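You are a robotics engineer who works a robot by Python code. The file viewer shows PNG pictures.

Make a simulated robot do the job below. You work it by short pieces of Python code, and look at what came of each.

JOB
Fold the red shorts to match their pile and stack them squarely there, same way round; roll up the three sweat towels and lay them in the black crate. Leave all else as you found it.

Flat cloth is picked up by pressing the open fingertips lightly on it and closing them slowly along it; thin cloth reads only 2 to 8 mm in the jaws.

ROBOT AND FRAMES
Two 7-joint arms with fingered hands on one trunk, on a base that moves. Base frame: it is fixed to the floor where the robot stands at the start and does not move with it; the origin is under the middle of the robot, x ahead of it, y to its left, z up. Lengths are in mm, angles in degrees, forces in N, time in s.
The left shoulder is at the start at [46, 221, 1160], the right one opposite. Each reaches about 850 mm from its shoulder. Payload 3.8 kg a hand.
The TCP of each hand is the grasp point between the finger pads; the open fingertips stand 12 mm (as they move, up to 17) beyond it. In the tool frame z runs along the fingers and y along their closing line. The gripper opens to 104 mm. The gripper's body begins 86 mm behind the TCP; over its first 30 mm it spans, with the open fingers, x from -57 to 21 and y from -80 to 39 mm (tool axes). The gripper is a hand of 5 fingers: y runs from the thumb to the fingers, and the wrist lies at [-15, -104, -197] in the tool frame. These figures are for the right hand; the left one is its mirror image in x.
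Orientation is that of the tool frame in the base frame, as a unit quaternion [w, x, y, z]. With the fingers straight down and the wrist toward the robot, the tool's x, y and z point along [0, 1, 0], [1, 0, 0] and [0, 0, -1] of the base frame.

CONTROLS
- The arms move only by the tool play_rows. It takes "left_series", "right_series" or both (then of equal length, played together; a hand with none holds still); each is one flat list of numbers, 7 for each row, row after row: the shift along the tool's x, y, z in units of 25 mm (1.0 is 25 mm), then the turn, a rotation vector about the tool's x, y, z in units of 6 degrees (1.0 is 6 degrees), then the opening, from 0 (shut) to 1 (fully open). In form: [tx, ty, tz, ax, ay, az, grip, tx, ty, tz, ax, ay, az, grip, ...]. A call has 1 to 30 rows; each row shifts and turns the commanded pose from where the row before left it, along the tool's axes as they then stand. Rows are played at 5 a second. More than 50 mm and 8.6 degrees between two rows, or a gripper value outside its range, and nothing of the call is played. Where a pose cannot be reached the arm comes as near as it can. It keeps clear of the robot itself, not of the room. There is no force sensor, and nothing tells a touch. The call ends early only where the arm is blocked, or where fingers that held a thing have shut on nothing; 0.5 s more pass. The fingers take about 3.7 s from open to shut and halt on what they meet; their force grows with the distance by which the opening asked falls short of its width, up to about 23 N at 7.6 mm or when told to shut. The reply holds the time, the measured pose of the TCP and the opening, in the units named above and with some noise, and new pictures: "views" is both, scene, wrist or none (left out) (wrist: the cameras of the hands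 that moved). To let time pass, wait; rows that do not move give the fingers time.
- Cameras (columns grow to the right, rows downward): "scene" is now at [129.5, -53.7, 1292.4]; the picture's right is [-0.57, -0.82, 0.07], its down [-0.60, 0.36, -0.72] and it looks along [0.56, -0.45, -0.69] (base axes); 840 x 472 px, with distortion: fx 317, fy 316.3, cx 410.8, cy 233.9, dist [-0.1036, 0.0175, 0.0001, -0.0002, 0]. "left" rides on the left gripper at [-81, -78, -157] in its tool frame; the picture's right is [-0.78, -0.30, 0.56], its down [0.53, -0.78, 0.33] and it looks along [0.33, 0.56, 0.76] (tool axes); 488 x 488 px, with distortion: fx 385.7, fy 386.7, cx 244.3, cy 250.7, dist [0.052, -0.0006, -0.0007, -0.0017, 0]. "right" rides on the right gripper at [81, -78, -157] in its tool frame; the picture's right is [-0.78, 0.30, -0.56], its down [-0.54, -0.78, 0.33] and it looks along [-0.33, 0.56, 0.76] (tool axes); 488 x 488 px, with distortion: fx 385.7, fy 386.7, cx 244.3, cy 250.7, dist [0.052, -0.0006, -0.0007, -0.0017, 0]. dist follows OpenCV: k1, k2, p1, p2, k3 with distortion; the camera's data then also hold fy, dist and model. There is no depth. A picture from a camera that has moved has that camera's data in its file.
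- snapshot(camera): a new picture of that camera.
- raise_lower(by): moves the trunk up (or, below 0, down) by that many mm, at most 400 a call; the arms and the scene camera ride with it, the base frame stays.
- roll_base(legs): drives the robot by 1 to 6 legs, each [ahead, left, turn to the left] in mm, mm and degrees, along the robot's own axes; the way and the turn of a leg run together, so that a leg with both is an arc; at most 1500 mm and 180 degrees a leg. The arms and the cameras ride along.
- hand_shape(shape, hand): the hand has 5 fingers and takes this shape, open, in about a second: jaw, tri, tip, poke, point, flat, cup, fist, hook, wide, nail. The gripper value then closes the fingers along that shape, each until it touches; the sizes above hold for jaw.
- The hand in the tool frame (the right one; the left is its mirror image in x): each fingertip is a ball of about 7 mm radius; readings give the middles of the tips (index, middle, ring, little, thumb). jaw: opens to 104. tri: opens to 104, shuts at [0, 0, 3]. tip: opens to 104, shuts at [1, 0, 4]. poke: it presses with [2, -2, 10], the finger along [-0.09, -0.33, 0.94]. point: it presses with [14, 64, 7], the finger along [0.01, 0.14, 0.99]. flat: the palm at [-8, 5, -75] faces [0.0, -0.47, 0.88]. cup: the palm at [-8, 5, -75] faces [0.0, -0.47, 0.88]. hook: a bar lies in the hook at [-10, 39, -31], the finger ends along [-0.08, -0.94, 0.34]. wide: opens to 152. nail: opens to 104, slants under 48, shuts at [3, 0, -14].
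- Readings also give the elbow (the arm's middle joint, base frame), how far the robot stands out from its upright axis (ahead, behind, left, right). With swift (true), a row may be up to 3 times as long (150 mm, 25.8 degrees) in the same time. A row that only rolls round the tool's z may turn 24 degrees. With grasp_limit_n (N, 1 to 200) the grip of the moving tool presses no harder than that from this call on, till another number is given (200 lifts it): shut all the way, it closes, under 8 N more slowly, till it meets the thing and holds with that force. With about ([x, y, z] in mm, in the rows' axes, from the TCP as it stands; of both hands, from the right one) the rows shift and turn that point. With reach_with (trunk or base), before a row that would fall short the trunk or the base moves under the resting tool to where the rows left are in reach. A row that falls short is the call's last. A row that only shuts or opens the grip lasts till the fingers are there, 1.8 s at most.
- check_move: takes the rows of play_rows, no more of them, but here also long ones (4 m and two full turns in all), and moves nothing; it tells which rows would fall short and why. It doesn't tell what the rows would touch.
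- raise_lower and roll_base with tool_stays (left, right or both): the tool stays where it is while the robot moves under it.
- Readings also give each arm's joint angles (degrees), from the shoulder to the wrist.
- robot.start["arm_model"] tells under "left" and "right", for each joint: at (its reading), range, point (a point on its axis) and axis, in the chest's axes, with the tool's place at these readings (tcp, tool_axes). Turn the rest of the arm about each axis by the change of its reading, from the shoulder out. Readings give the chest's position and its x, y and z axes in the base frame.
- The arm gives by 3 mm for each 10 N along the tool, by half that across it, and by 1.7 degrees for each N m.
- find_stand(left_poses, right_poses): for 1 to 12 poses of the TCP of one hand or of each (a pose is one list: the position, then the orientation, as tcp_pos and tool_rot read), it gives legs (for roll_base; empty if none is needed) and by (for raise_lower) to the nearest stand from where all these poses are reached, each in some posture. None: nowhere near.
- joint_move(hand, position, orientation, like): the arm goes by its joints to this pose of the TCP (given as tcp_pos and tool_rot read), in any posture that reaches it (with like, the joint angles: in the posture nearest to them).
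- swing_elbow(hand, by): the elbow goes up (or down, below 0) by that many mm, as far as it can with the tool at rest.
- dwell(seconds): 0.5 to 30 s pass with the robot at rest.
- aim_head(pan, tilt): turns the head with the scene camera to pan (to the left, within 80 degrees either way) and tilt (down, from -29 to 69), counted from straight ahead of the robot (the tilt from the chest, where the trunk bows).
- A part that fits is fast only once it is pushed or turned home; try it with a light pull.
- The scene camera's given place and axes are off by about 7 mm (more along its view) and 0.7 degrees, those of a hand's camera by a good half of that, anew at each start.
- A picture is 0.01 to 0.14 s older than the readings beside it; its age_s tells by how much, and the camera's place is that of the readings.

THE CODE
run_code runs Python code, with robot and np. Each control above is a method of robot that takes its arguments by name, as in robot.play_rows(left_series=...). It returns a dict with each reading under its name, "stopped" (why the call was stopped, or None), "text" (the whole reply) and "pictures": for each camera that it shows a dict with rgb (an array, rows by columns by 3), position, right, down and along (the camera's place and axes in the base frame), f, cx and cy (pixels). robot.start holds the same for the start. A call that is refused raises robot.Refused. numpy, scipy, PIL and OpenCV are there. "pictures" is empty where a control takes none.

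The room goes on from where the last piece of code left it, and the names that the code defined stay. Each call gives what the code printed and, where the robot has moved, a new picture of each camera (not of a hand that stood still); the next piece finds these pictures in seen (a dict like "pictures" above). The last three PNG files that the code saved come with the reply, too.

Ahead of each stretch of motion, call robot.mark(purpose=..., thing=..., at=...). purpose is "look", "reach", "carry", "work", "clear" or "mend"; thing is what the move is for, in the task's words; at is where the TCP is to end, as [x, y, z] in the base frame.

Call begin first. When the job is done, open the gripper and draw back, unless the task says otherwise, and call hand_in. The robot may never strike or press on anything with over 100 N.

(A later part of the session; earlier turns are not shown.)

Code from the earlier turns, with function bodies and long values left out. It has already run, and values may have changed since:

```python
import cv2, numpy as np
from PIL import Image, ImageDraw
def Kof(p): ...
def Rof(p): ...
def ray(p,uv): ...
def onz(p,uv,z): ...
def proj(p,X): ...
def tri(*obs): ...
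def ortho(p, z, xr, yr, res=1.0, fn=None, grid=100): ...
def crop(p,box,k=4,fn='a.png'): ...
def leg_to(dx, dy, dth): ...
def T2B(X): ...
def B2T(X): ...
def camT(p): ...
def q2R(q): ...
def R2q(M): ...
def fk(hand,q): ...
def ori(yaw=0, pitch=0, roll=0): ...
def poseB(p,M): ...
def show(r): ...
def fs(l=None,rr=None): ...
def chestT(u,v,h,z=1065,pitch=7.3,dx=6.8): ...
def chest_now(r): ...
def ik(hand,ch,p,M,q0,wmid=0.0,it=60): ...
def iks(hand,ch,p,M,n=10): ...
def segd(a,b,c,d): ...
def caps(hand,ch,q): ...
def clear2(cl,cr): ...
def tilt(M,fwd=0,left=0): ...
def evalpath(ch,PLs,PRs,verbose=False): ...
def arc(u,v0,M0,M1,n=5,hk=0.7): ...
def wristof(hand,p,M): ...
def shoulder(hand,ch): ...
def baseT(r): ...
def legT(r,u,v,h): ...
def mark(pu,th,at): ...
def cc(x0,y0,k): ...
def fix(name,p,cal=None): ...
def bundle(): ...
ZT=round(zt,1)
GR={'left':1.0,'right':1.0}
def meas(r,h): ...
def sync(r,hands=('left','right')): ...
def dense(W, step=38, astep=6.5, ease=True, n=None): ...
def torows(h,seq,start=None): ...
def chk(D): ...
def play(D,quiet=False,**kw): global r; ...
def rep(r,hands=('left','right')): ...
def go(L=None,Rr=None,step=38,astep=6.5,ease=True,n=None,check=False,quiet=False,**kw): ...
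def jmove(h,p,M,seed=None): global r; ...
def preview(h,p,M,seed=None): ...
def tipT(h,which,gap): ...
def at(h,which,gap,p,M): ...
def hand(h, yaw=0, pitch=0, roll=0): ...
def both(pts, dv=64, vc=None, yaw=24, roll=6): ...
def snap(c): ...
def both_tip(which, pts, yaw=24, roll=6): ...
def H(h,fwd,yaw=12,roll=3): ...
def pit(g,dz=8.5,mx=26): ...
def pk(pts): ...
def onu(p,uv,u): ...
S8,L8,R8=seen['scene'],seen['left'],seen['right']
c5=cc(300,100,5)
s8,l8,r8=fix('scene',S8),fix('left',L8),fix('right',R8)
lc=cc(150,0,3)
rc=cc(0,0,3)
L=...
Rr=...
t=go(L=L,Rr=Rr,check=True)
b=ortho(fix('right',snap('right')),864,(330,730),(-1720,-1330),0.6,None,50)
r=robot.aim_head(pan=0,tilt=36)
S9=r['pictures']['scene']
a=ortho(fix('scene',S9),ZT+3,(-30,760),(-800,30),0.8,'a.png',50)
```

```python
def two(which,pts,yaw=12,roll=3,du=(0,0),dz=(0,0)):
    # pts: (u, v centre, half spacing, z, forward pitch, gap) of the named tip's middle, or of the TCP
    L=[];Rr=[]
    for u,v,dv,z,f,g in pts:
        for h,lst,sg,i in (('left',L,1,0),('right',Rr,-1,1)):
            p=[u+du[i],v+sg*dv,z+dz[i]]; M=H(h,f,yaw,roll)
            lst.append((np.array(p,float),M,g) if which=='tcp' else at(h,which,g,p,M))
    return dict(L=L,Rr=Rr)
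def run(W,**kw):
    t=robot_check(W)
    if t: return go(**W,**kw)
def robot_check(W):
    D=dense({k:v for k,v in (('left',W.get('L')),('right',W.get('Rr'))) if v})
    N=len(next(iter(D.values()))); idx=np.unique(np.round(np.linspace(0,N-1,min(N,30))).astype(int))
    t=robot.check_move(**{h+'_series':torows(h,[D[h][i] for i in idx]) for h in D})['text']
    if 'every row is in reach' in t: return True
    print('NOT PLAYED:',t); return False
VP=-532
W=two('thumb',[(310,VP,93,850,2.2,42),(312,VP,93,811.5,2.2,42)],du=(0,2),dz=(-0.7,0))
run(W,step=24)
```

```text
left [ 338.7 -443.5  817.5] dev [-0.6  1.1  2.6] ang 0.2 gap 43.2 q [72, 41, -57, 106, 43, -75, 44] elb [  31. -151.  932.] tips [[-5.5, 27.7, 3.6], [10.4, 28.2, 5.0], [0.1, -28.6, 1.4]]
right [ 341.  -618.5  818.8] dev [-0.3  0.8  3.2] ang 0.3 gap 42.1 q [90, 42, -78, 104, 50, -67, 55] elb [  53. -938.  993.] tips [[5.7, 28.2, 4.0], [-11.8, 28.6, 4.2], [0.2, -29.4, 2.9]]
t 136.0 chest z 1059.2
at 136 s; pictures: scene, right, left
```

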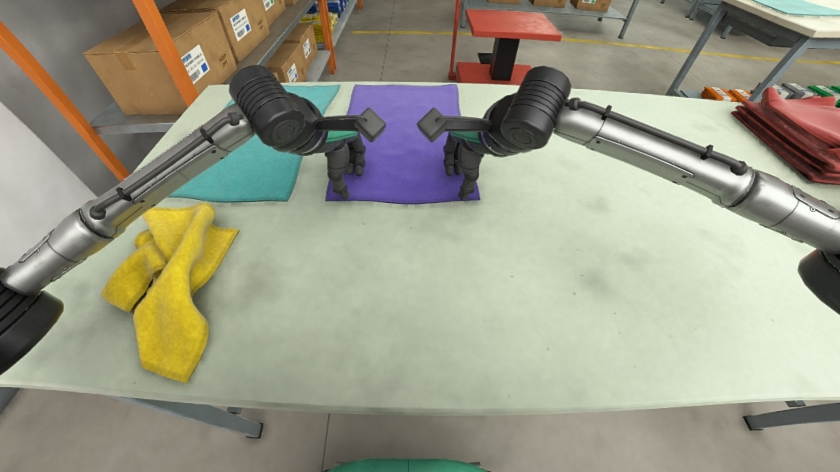

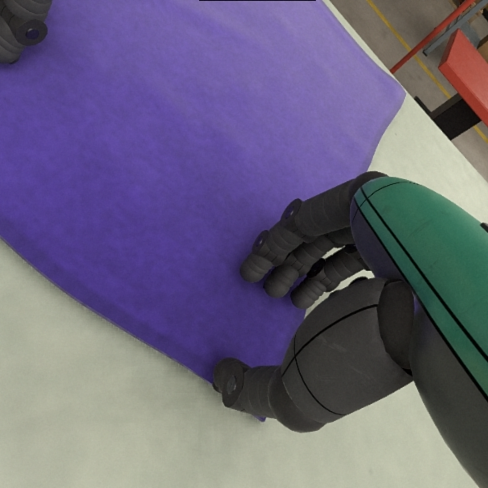

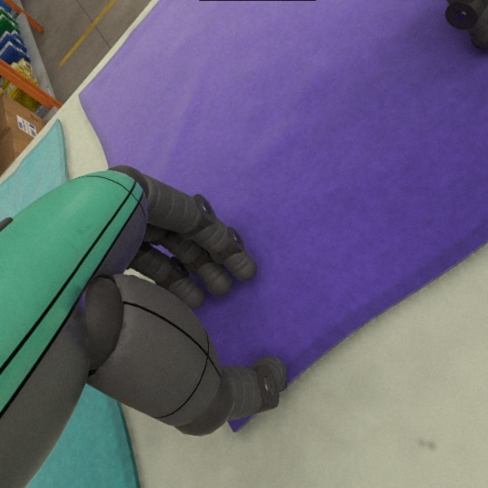

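```python
mark('work','purple sweat towel, draw it near',[215,-532,832])
def shut(n=10,hands=('left','right'),g=0):
    W={('L' if h=='left' else 'Rr'):[(None,None,g)] for h in hands}
    return go(**W,ease=False,n=n)
shut(9)
if min(r['left_finger_gap'],r['right_finger_gap'])>1.5:
    W=two('tcp',[(332,VP,88,832,2,0),(215,VP,88,834,2,0)]); run(W,step=26)
crop(snap('scene'),(280,100,540,300),5,'a.png')
```

```text
left [ 338.8 -443.9  816.4] dev [-0.4  0.7  1.5] ang 0.2 gap 9.0 q [72, 41, -57, 106, 43, -75, 44] elb [  31. -151.  931.] tips [[-7.4, 11.3, 3.9], [11.0, 10.4, 1.3], [-1.4, -3.9, 0.3]]
right [ 341.7 -617.5  817.5] dev [0.4 1.8 1.9] ang 0.4 gap 9.4 q [90, 42, -78, 104, 50, -67, 55] elb [  53. -939.  992.] tips [[5.8, 11.1, 3.1], [-11.4, 12.8, 3.5], [2.1, -4.1, 0.3]]
t 139.0 chest z 1058.8
left [ 215.3 -442.6  833.1] dev [ 0.3  1.4 -0.9] ang 0.2 gap 7.9 q [67, 53, -56, 134, 43, -84, 58] elb [ -14. -103.  942.] tips [[-4.8, 13.2, 3.2], [12.4, 10.9, 3.4], [-0.8, -2.9, 0.1]]
right [ 215.9 -619.1  833.8] dev [ 0.9  0.9 -0.2] ang 0.2 gap 4.0 q [90, 53, -80, 132, 47, -78, 70] elb [  18. -980. 1003.] tips [[8.8, 11.1, 3.8], [-11.2, 9.4, 3.6], [1.7, -4.1, 1.4]]
t 142.1 chest z 1059.2
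at 142 s; pictures: scene, right, left, a.png
```

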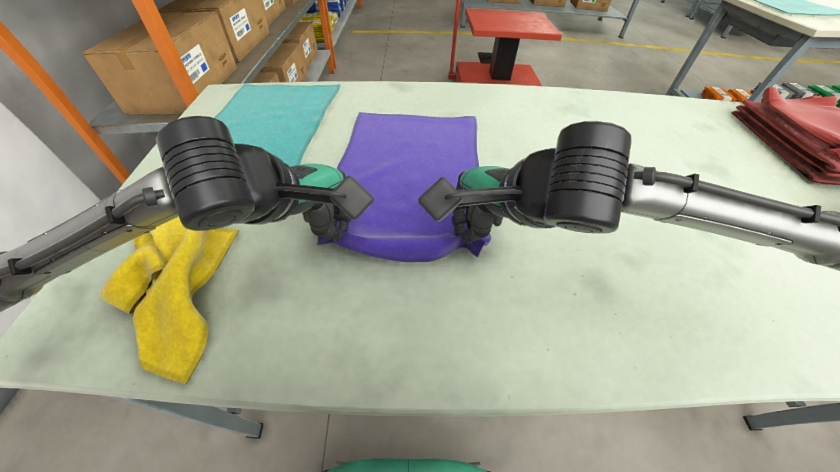

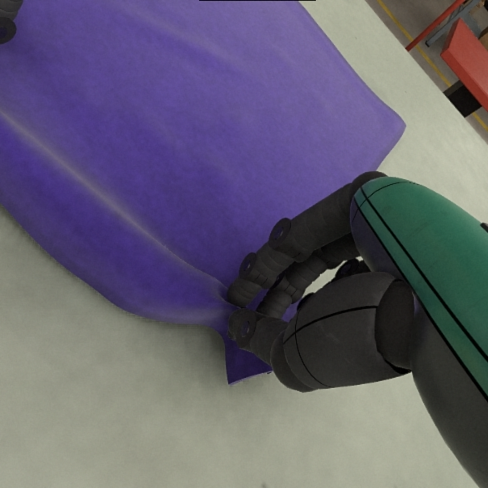

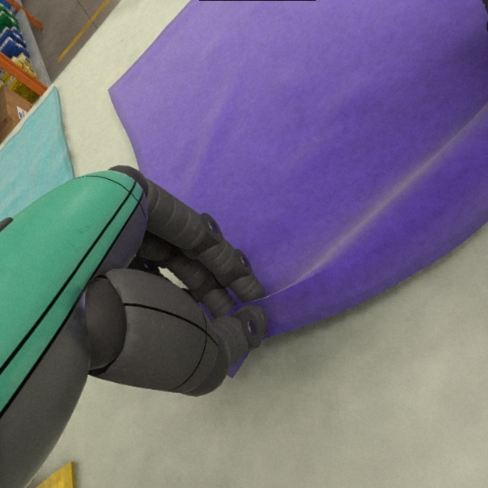

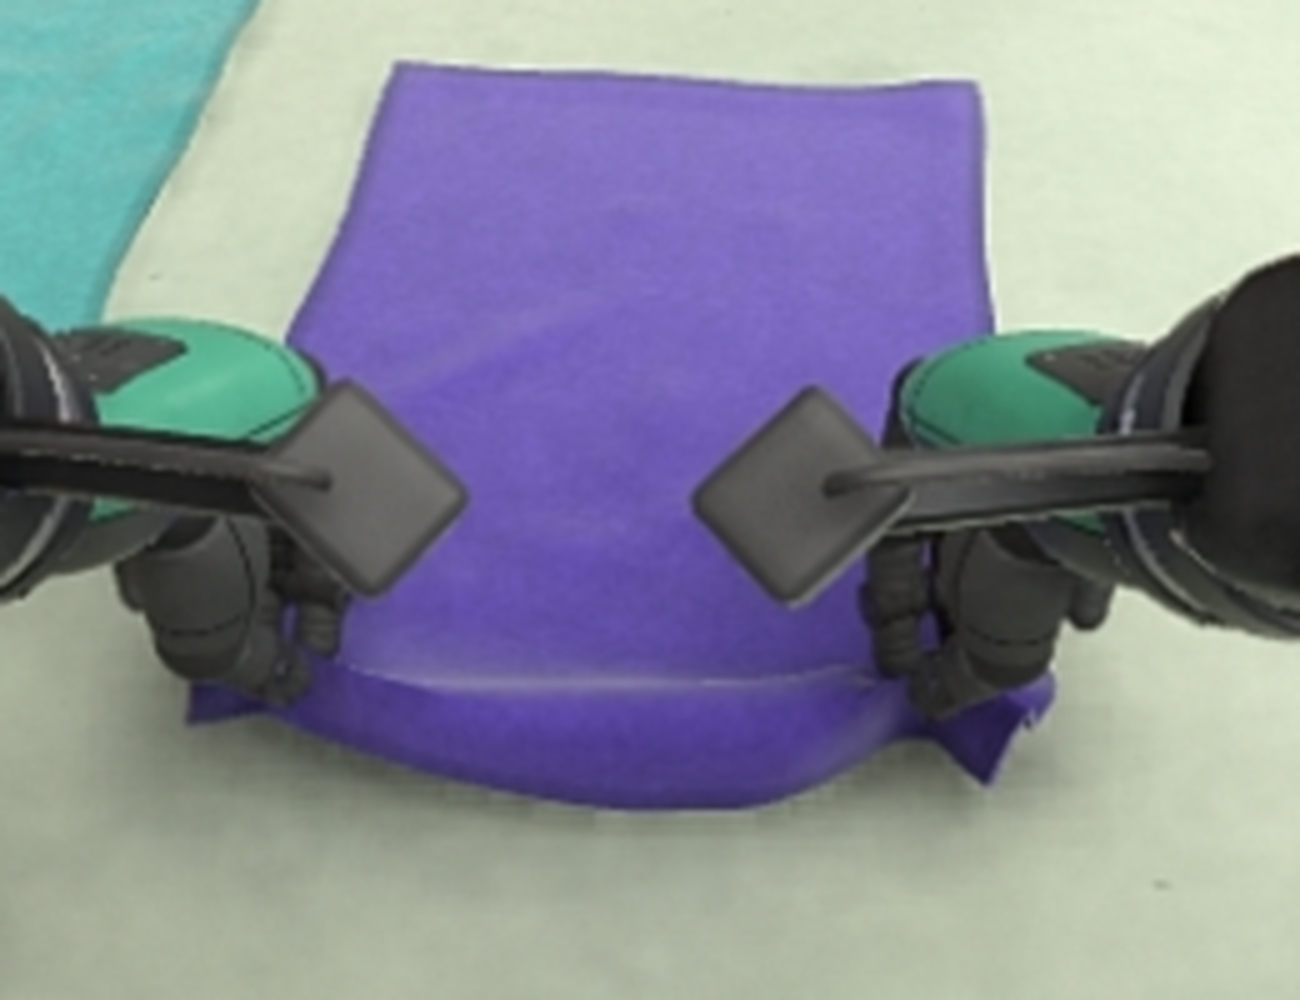

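```python
mark('work','purple sweat towel, first tuck',[288,-532,826])
W=two('tcp',[(222,VP,89,858,-4,0),(256,VP,89,862,-14,0),(284,VP,89,838,-24,0),(286,VP,89,827,-26,0)]); run(W,step=16)
crop(snap('scene'),(280,100,540,300),5,'a.png')
```

```text
left [ 286.4 -441.7  826. ] dev [ 0.4  1.3 -1. ] ang 0.3 gap 6.1 q [78, 34, -54, 94, 67, -95, 40] elb [  58. -177.  947.] tips [[-5.7, 11.8, 4.6], [10.4, 9.3, 2.8], [-2.9, -2.4, 1.2]]
right [ 286.6 -619.7  827.1] dev [0.6 1.3 0.1] ang 0.3 gap 3.6 q [93, 36, -75, 92, 78, -85, 45] elb [  72. -913. 1003.] tips [[8.8, 11.1, 3.8], [-11.2, 9.4, 3.6], [1.7, -4.1, 1.4]]
t 144.4 chest z 1059.2
at 144 s; pictures: scene, right, left, a.png
```

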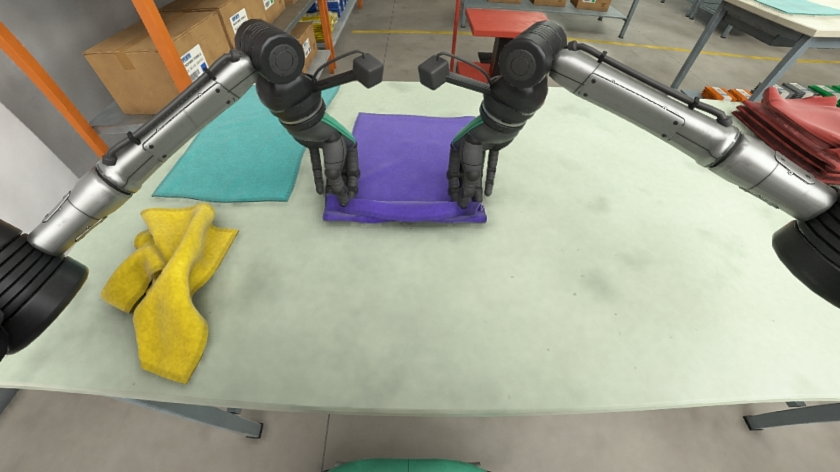

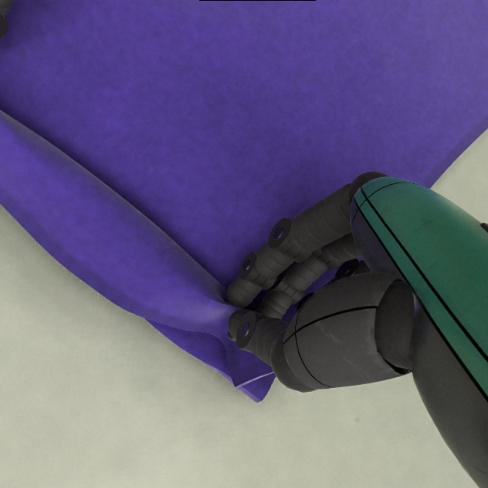

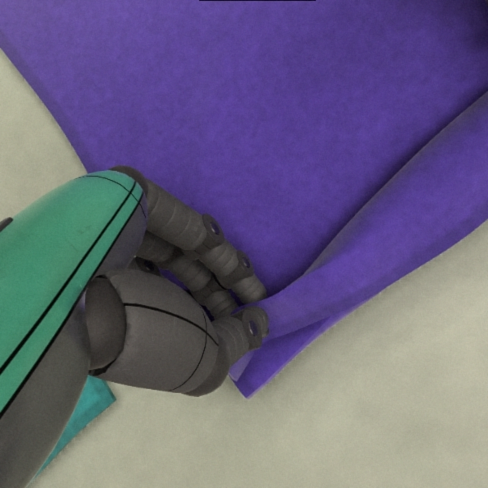

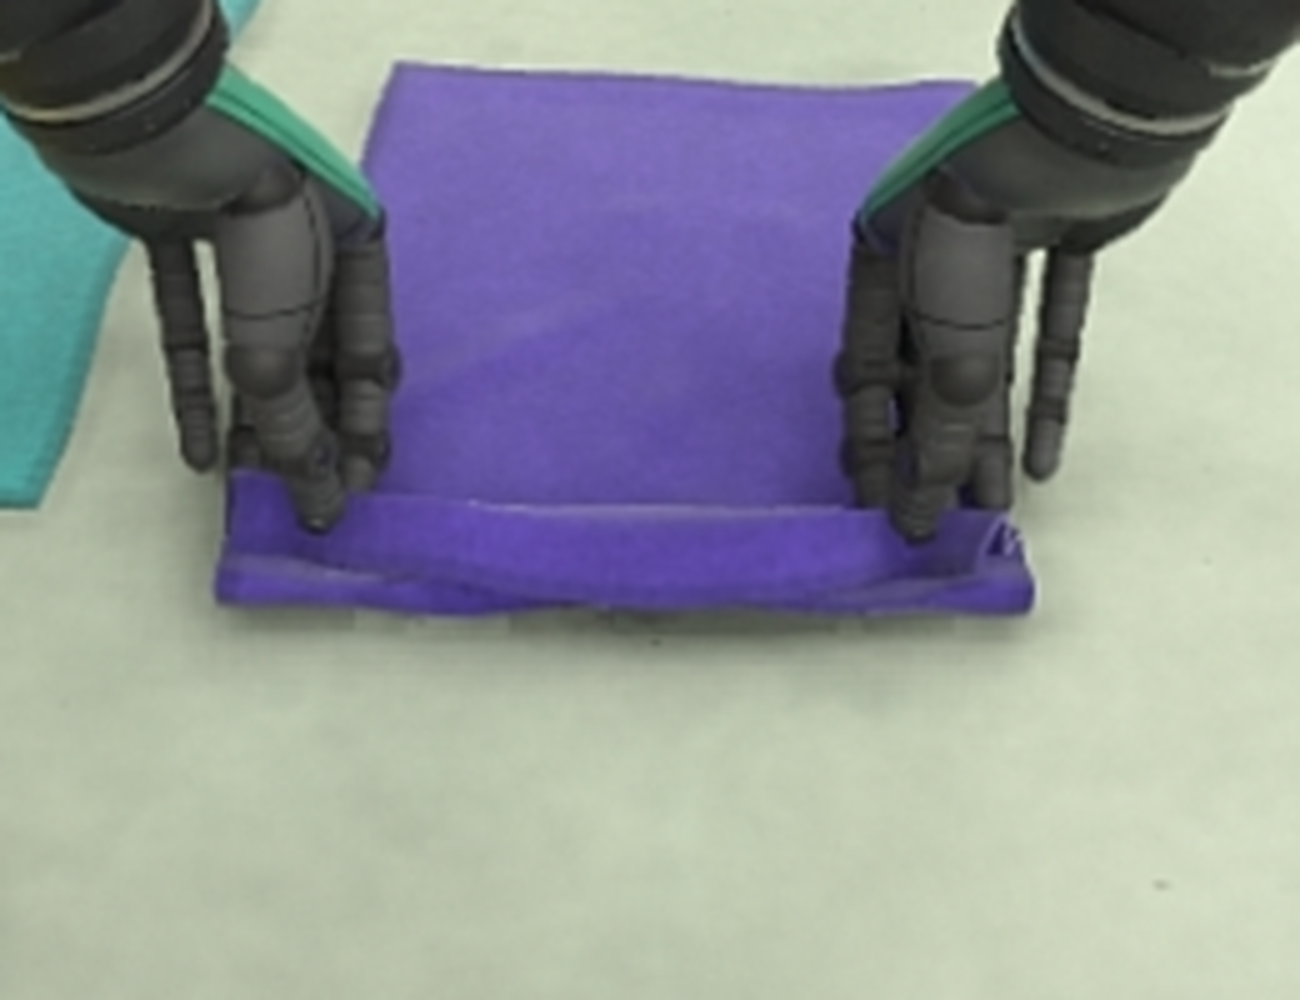

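```python
GR['left']=GR['right']=4/104
W=two('mid',[(304,VP,85,824,-22,22),(312,VP,83,824,-12,62)]); run(W,ease=False)
def look(z=815,xr=(180,620),yr=(-720,-340),box=(280,100,540,300)):
    S_=snap('scene'); crop(S_,box,5,'a.png')
    a=ortho(fix('left',snap('left')),z,xr,yr,0.6,None,50); b=ortho(fix('right',snap('right')),z,xr,yr,0.6,None,50); c=ortho(fix('scene',S_),z,xr,yr,0.6,None,50)
    Image.fromarray(np.hstack([a,c,b])).save('b.png')
look()
```

```text
left [ 275.8 -442.8  834.9] dev [-0.2  0.5 -0.9] ang 0.3 gap 60.8 q [75, 42, -55, 110, 58, -88, 46] elb [  34. -145.  946.] tips [[-6.3, 38.3, 3.9], [11.0, 37.8, 4.5], [-0.5, -39.1, 2.3]]
right [ 276.2 -619.4  835.4] dev [ 0.2  1.3 -0.4] ang 0.1 gap 60.5 q [93, 43, -76, 108, 66, -79, 54] elb [  52. -944. 1006.] tips [[7.1, 38.6, 3.7], [-10.9, 38.5, 4.1], [0.2, -38.7, 3.2]]
t 147.1 chest z 1058.7
at 147 s; pictures: scene, right, left, a.png, b.png
```

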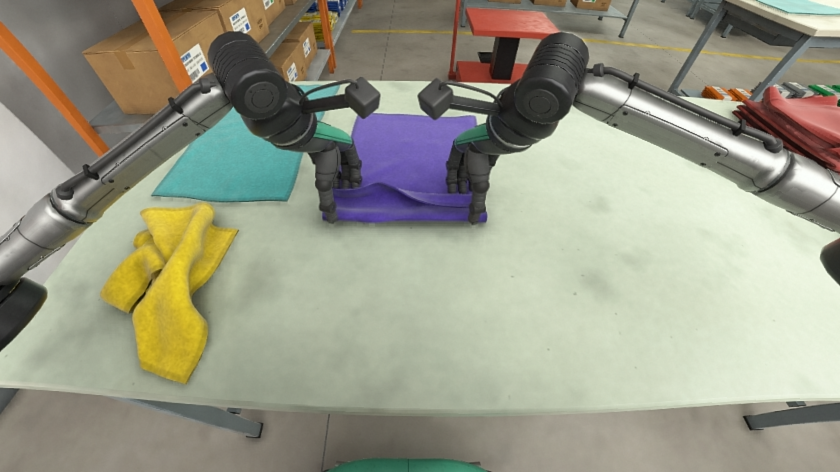

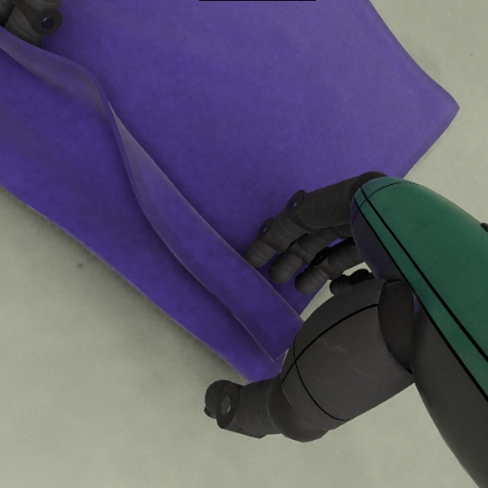

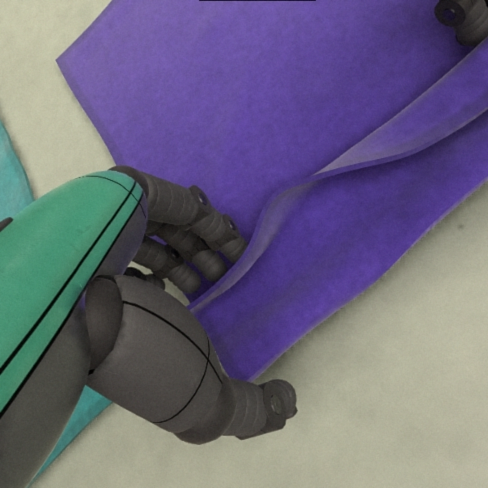

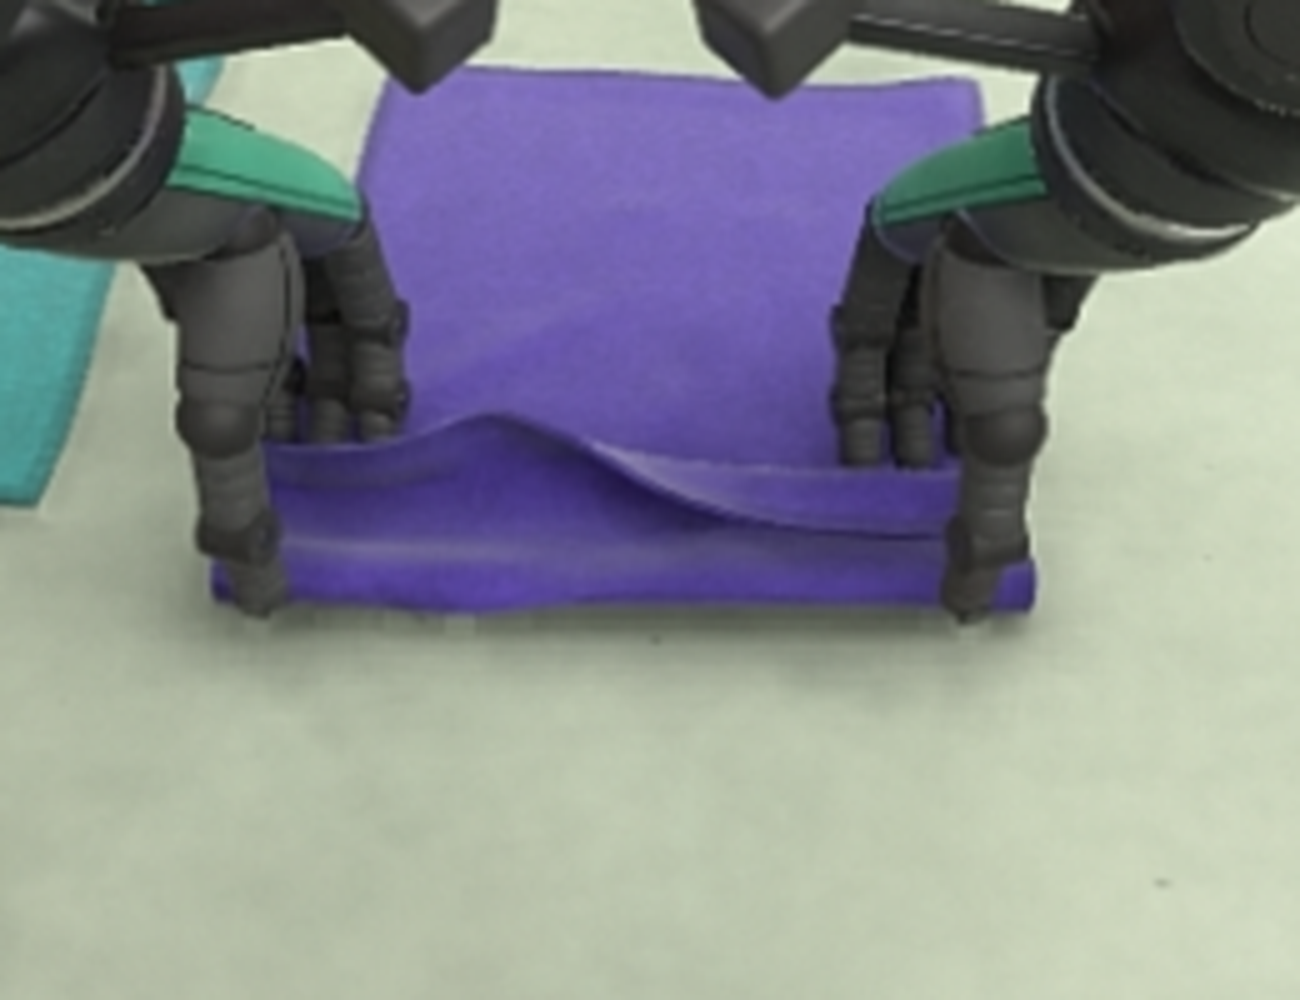

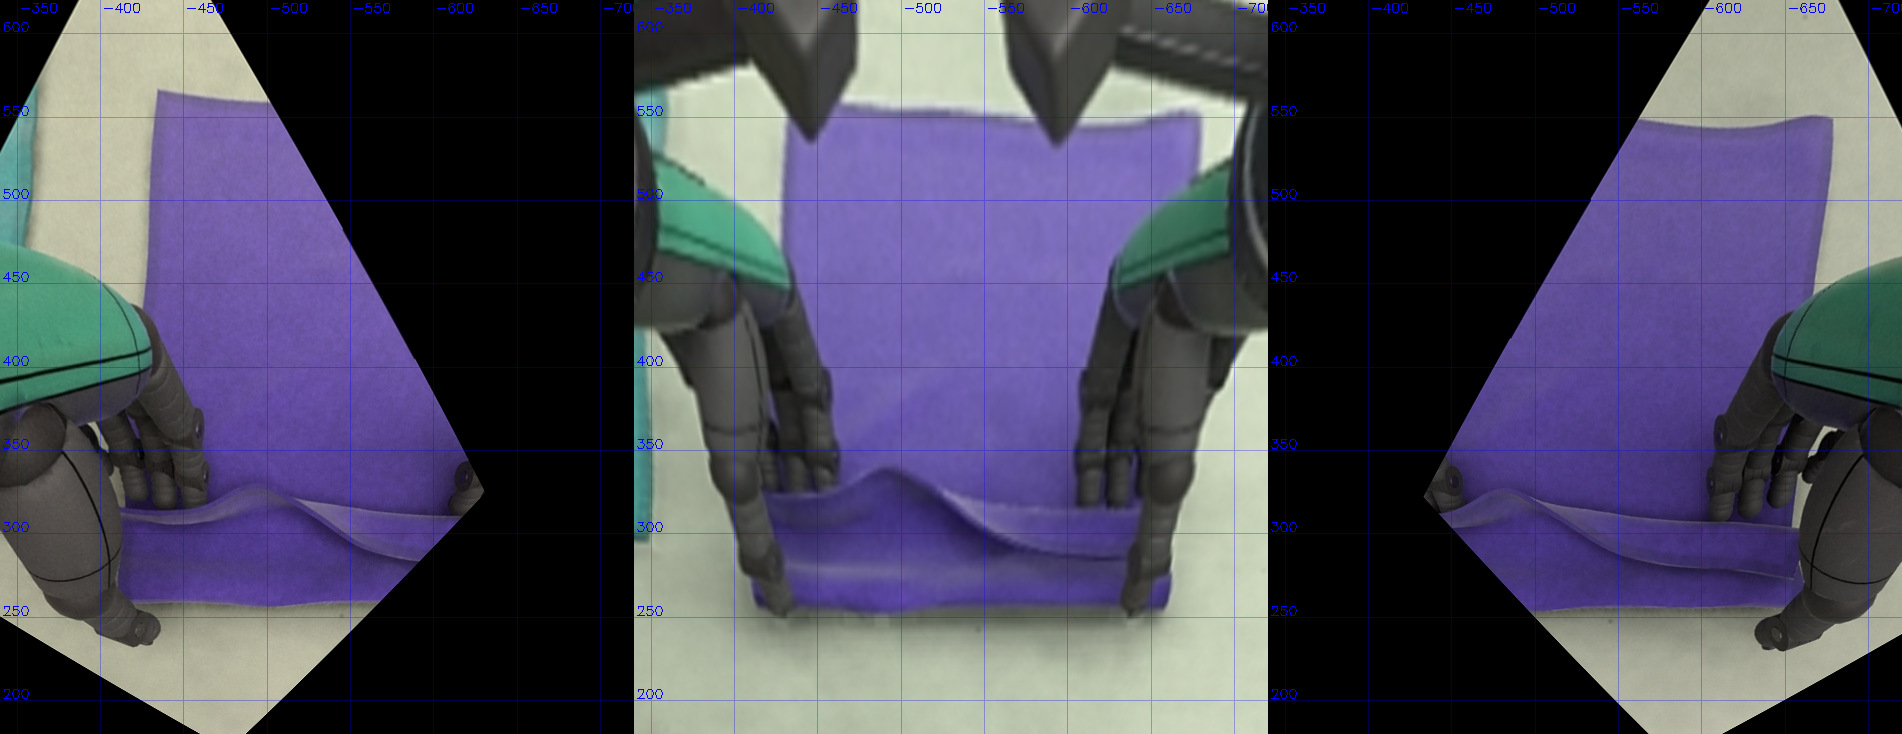

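```python
mark('work','purple sweat towel, roll',[310,-532,825])
uf=320
W=two('mid',[(uf,VP,83,814.5,0,62),(uf,VP,83,814,1.5,58),(uf,VP,83,814,0,46),(uf,VP,83,814,-13,37),(uf,VP,83,814.5,-27,29),(uf,VP,83,815,-35,24)],dz=(-0.7,0)); run(W,ease=False,astep=5)
look(822)
```

```text
left [ 306.7 -446.7  827.7] dev [ 0.   0.5 -0.8] ang 0.3 gap 22.0 q [82, 26, -55, 77, 71, -100, 34] elb [  82. -215.  959.] tips [[-6.1, 13.9, 2.5], [11.0, 16.5, 1.6], [-0.6, -7.7, 0.3]]
right [ 307.3 -615.8  829.6] dev [0.6 0.9 0.4] ang 0.2 gap 20.5 q [95, 28, -75, 75, 84, -90, 38] elb [  93. -875. 1008.] tips [[5.0, 15.3, 2.9], [-10.5, 16.7, 2.6], [1.5, -6.2, 0.1]]
t 150.5 chest z 1058.5
at 151 s; pictures: scene, right, left, a.png, b.png
```

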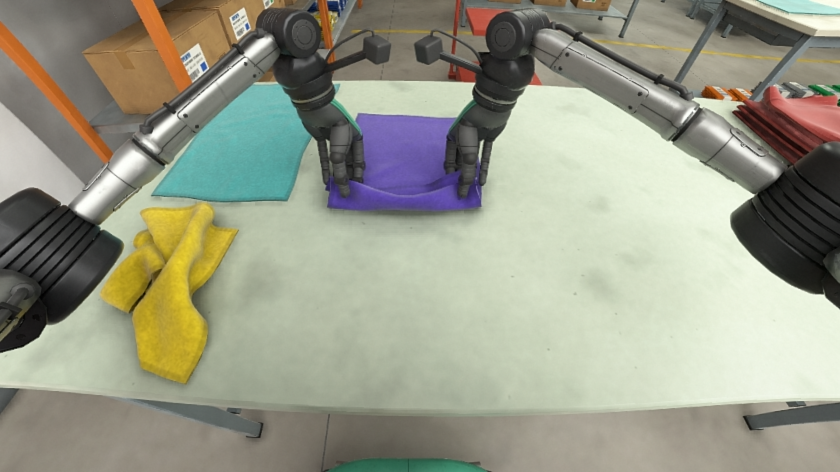

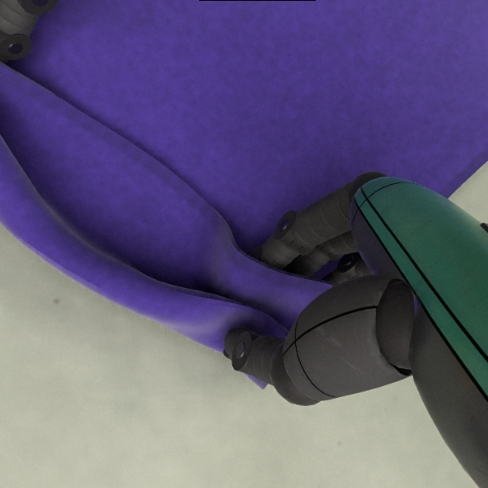

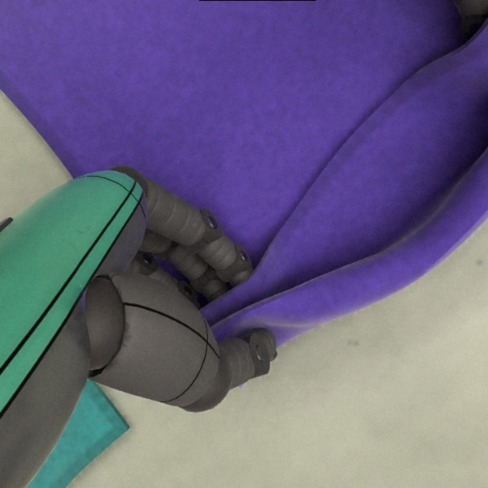

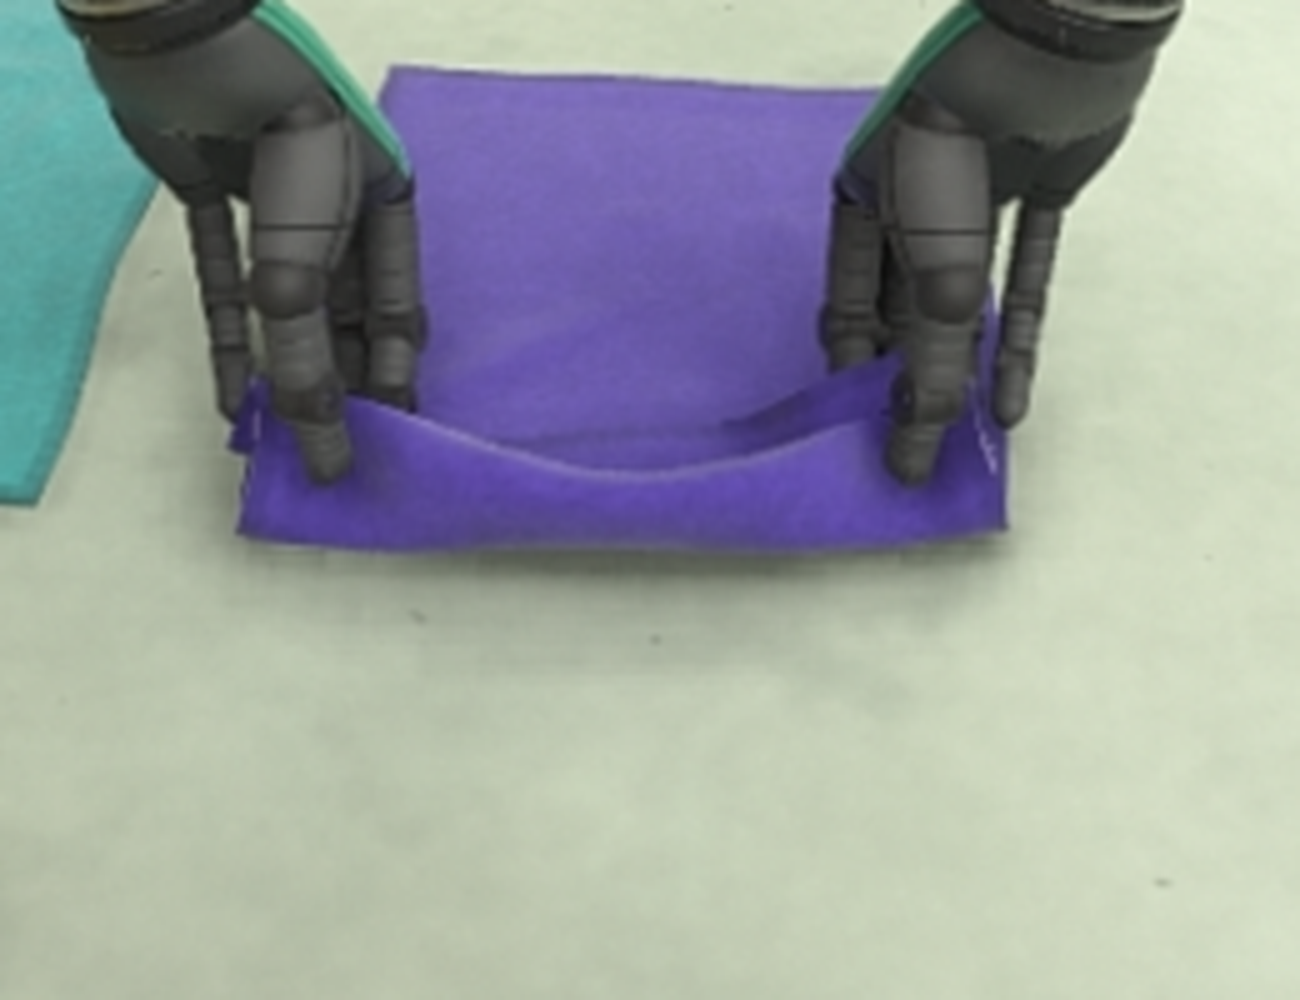

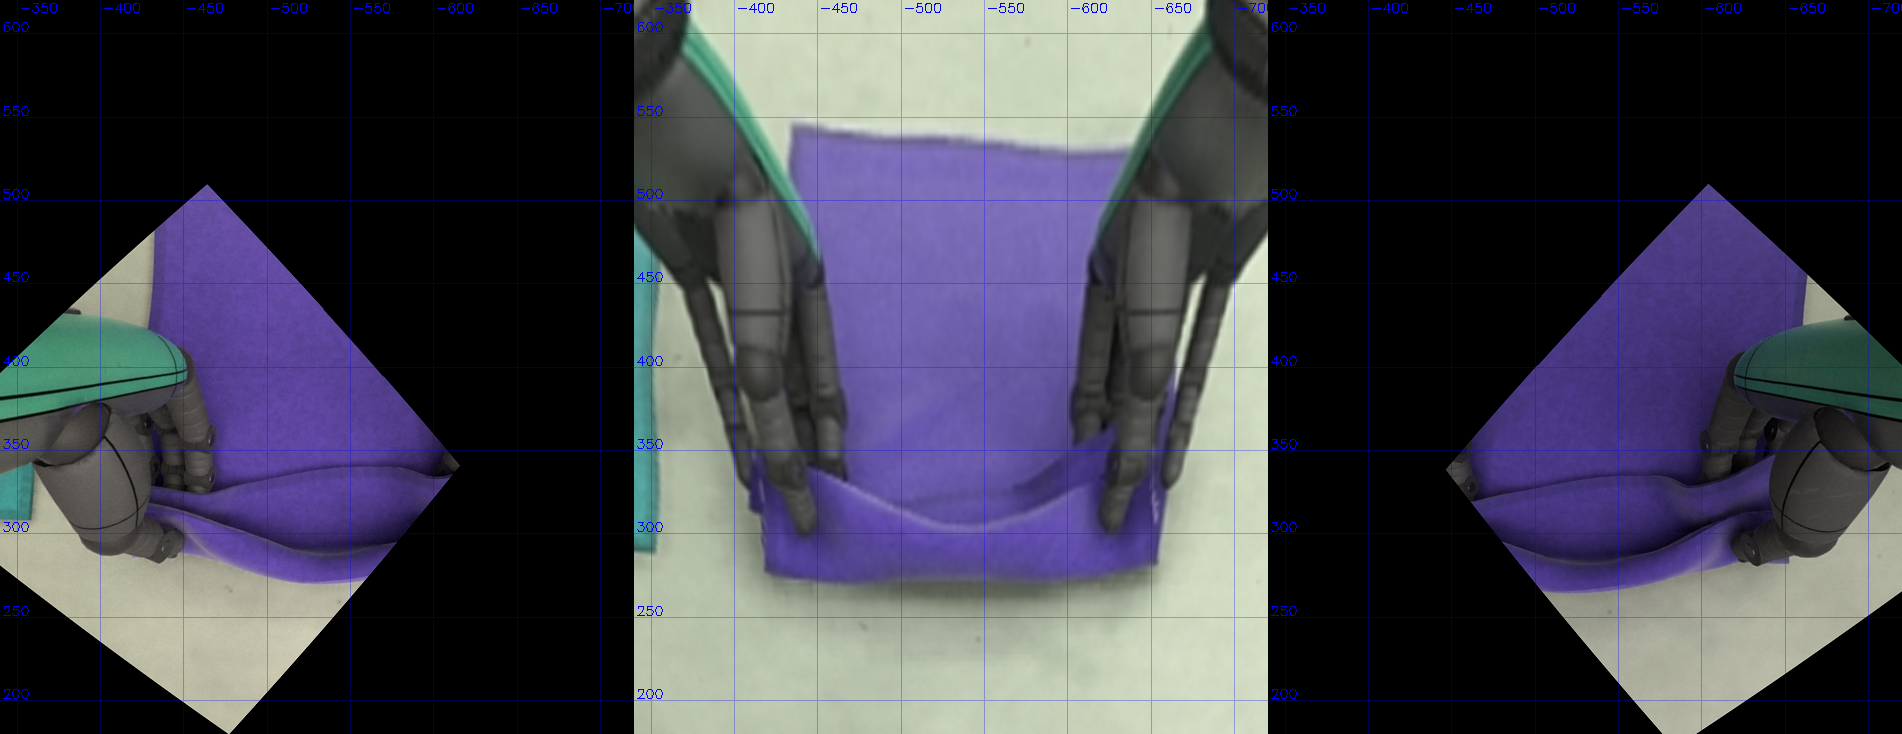

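```python
GR['left']=GR['right']=24/104
W=two('thumb',[(312,VP,86,839,-28,32),(335,VP,83,837,-16,40),(352,VP,80,830,-8,44)]); run(W,step=10,ease=False)
look(822)
```

```text
left [ 381.3 -456.7  828. ] dev [ 0.7  1.2 -1.1] ang 0.2 gap 41.8 q [81, 30, -58, 86, 54, -80, 36] elb [  73. -199.  955.] tips [[-6.9, 29.1, 4.3], [10.4, 29.4, 4.0], [-0.1, -30.0, 3.4]]
right [ 381.1 -605.2  828.4] dev [ 0.5  0.9 -0.7] ang 0.2 gap 44.3 q [95, 31, -78, 84, 65, -71, 43] elb [  86. -890. 1008.] tips [[6.0, 29.3, 3.7], [-11.4, 29.1, 3.9], [0.1, -28.3, 3.1]]
t 153.1 chest z 1058.4
at 153 s; pictures: scene, right, left, a.png, b.png
```

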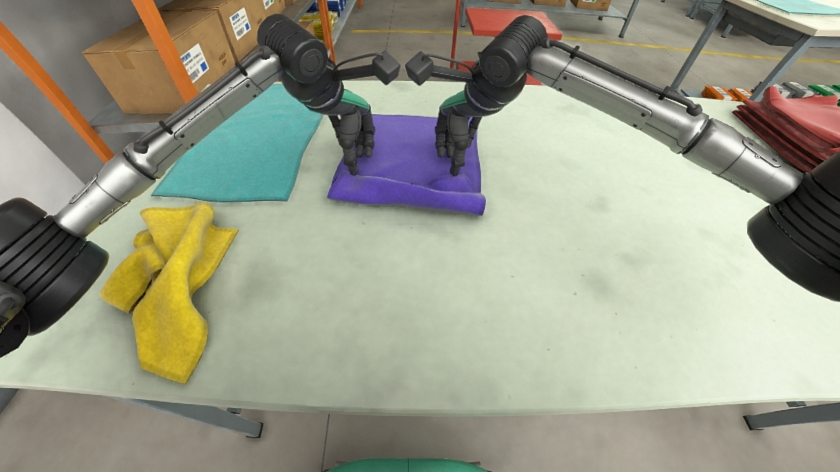

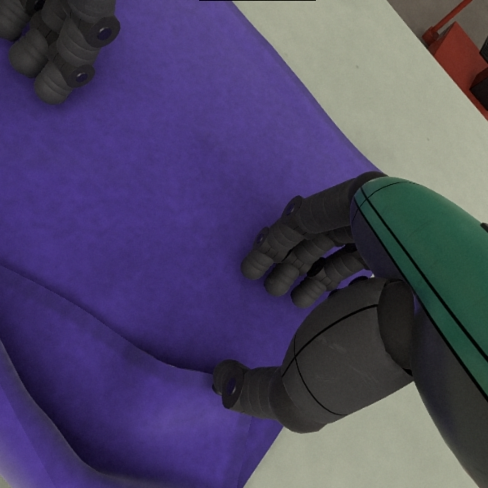

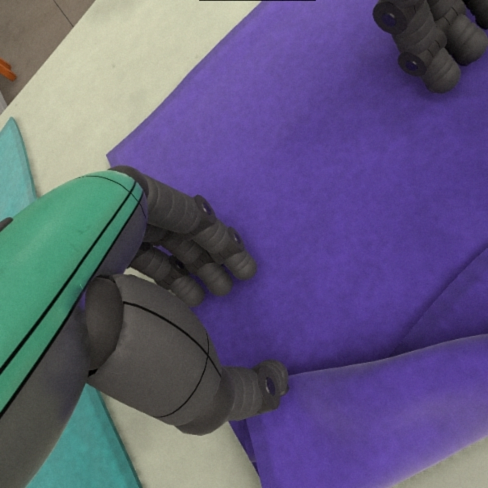

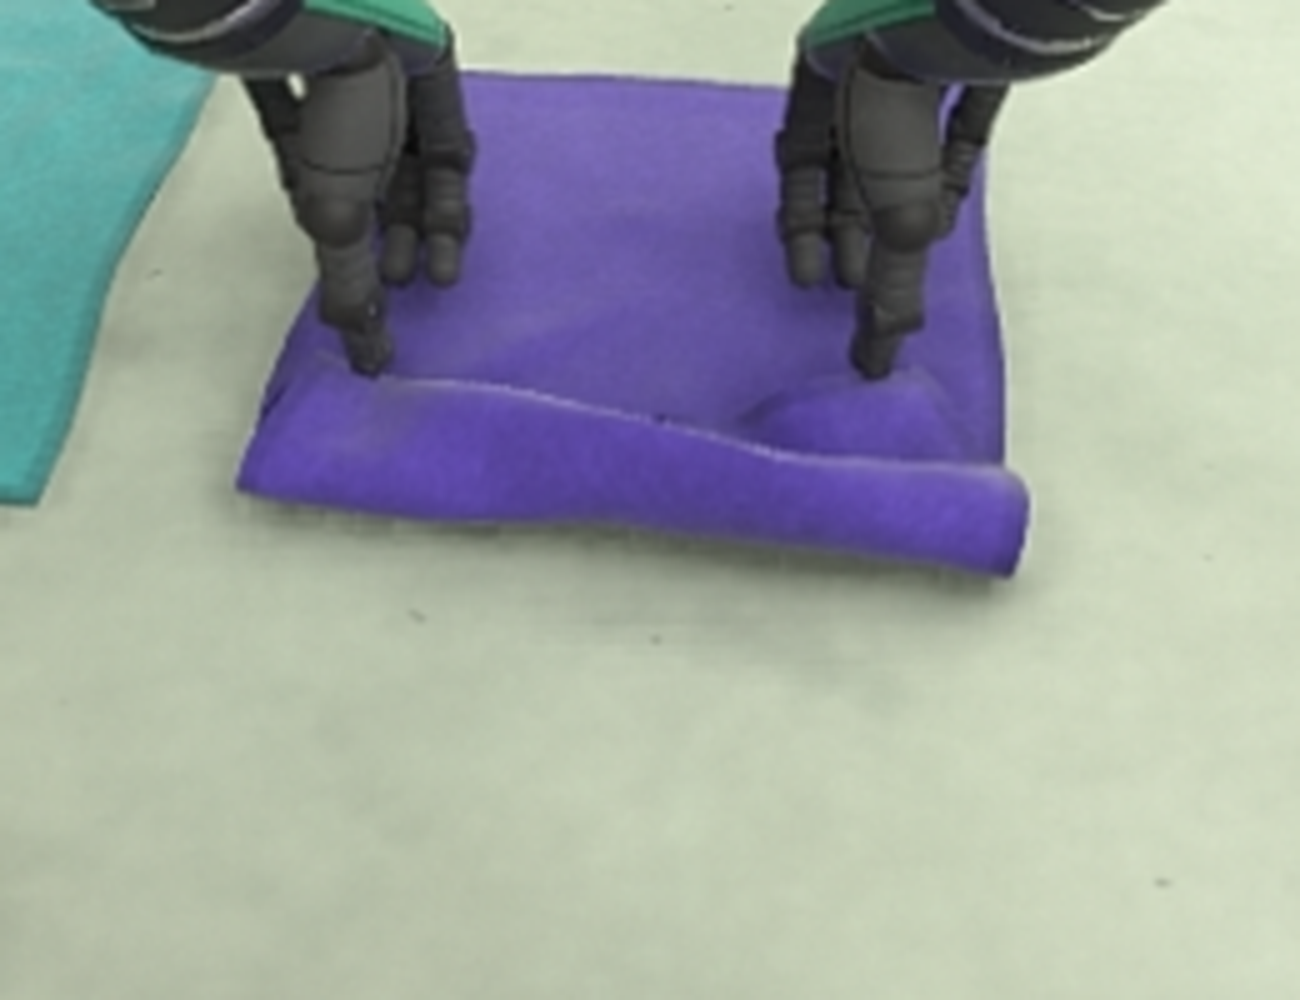

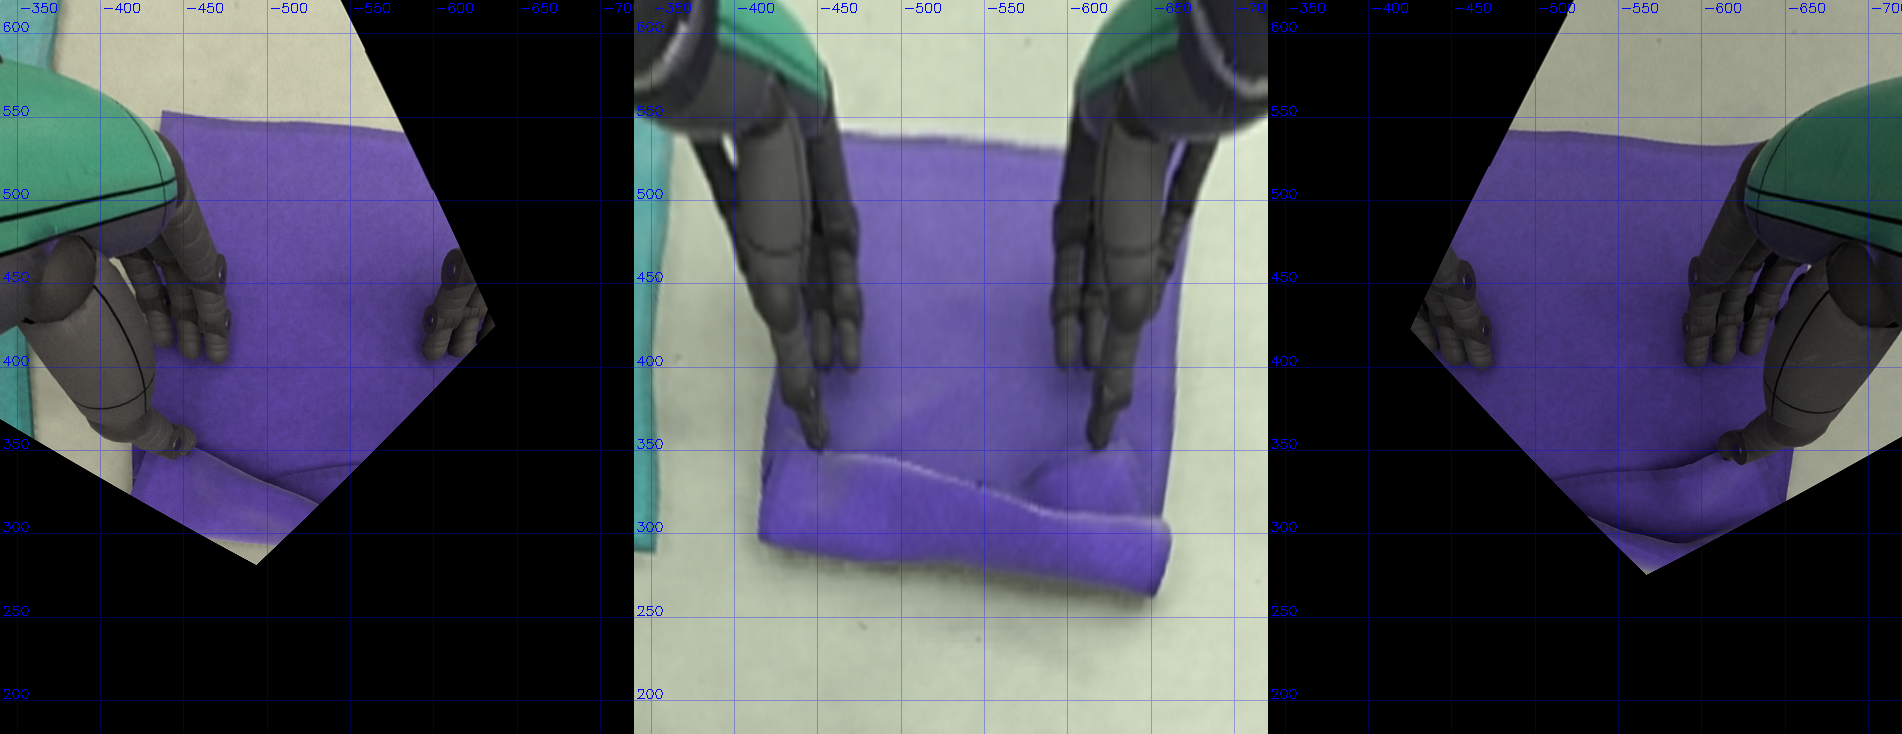

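```python
mark('work','purple sweat towel, roll with flat hands',[250,-532,830])
W=two('tcp',[(372,VP,80,860,0,None),(262,VP,88,850,22,None)]); run(W,step=30)
for h in('left','right'):
    r=robot.hand_shape(shape='flat',hand=h); GR[h]=1.0
rep(r); print(r['left_fingertips'],r['right_fingertips'])
look(822)
```

```text
left [ 262.3 -443.6  849.5] dev [ 0.3  0.4 -0.5] ang 0.2 gap 42.1 q [64, 56, -60, 136, 19, -73, 62] elb [-26. -96. 937.] tips [[-6.9, 29.1, 4.3], [10.4, 29.4, 4.0], [-0.1, -30.0, 3.4]]
right [ 263.3 -619.4  850.5] dev [1.3 0.6 0.5] ang 0.3 gap 44.3 q [88, 54, -84, 134, 21, -72, 75] elb [  12. -984.  995.] tips [[6.0, 29.3, 3.7], [-11.4, 29.1, 3.9], [0.1, -28.3, 3.1]]
t 155.3 chest z 1058.6
left [ 262.4 -443.5  849.6] dev [ 0.4  0.5 -0.4] ang 0.2 gap 96.1 q [64, 56, -60, 136, 19, -73, 62] elb [-25. -97. 937.] tips [[-11.8, 96.0, -25.1], [11.4, 106.2, -18.5], [-40.6, 56.3, -47.1]]
right [ 262.8 -619.2  850.8] dev [0.8 0.8 0.8] ang 0.3 gap 0.0 q [88, 54, -84, 134, 22, -72, 75] elb [  12. -984.  995.] tips [[10.9, 95.1, -22.5], [-9.2, 99.4, -12.5], [45.4, 54.5, -46.6]]
t 157.1 chest z 1058.6
[[-11.8, 96.0, -25.1], [11.4, 106.2, -18.5], [32.2, 98.2, -24.5], [55.1, 75.8, -36.0], [-40.6, 56.3, -47.1]] [[10.9, 95.1, -22.5], [-9.2, 99.4, -12.5], [-32.6, 94.0, -21.5], [-53.6, 69.6, -30.4], [45.4, 54.5, -46.6]]
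at 157 s; pictures: scene, right, left, a.png, b.png
```

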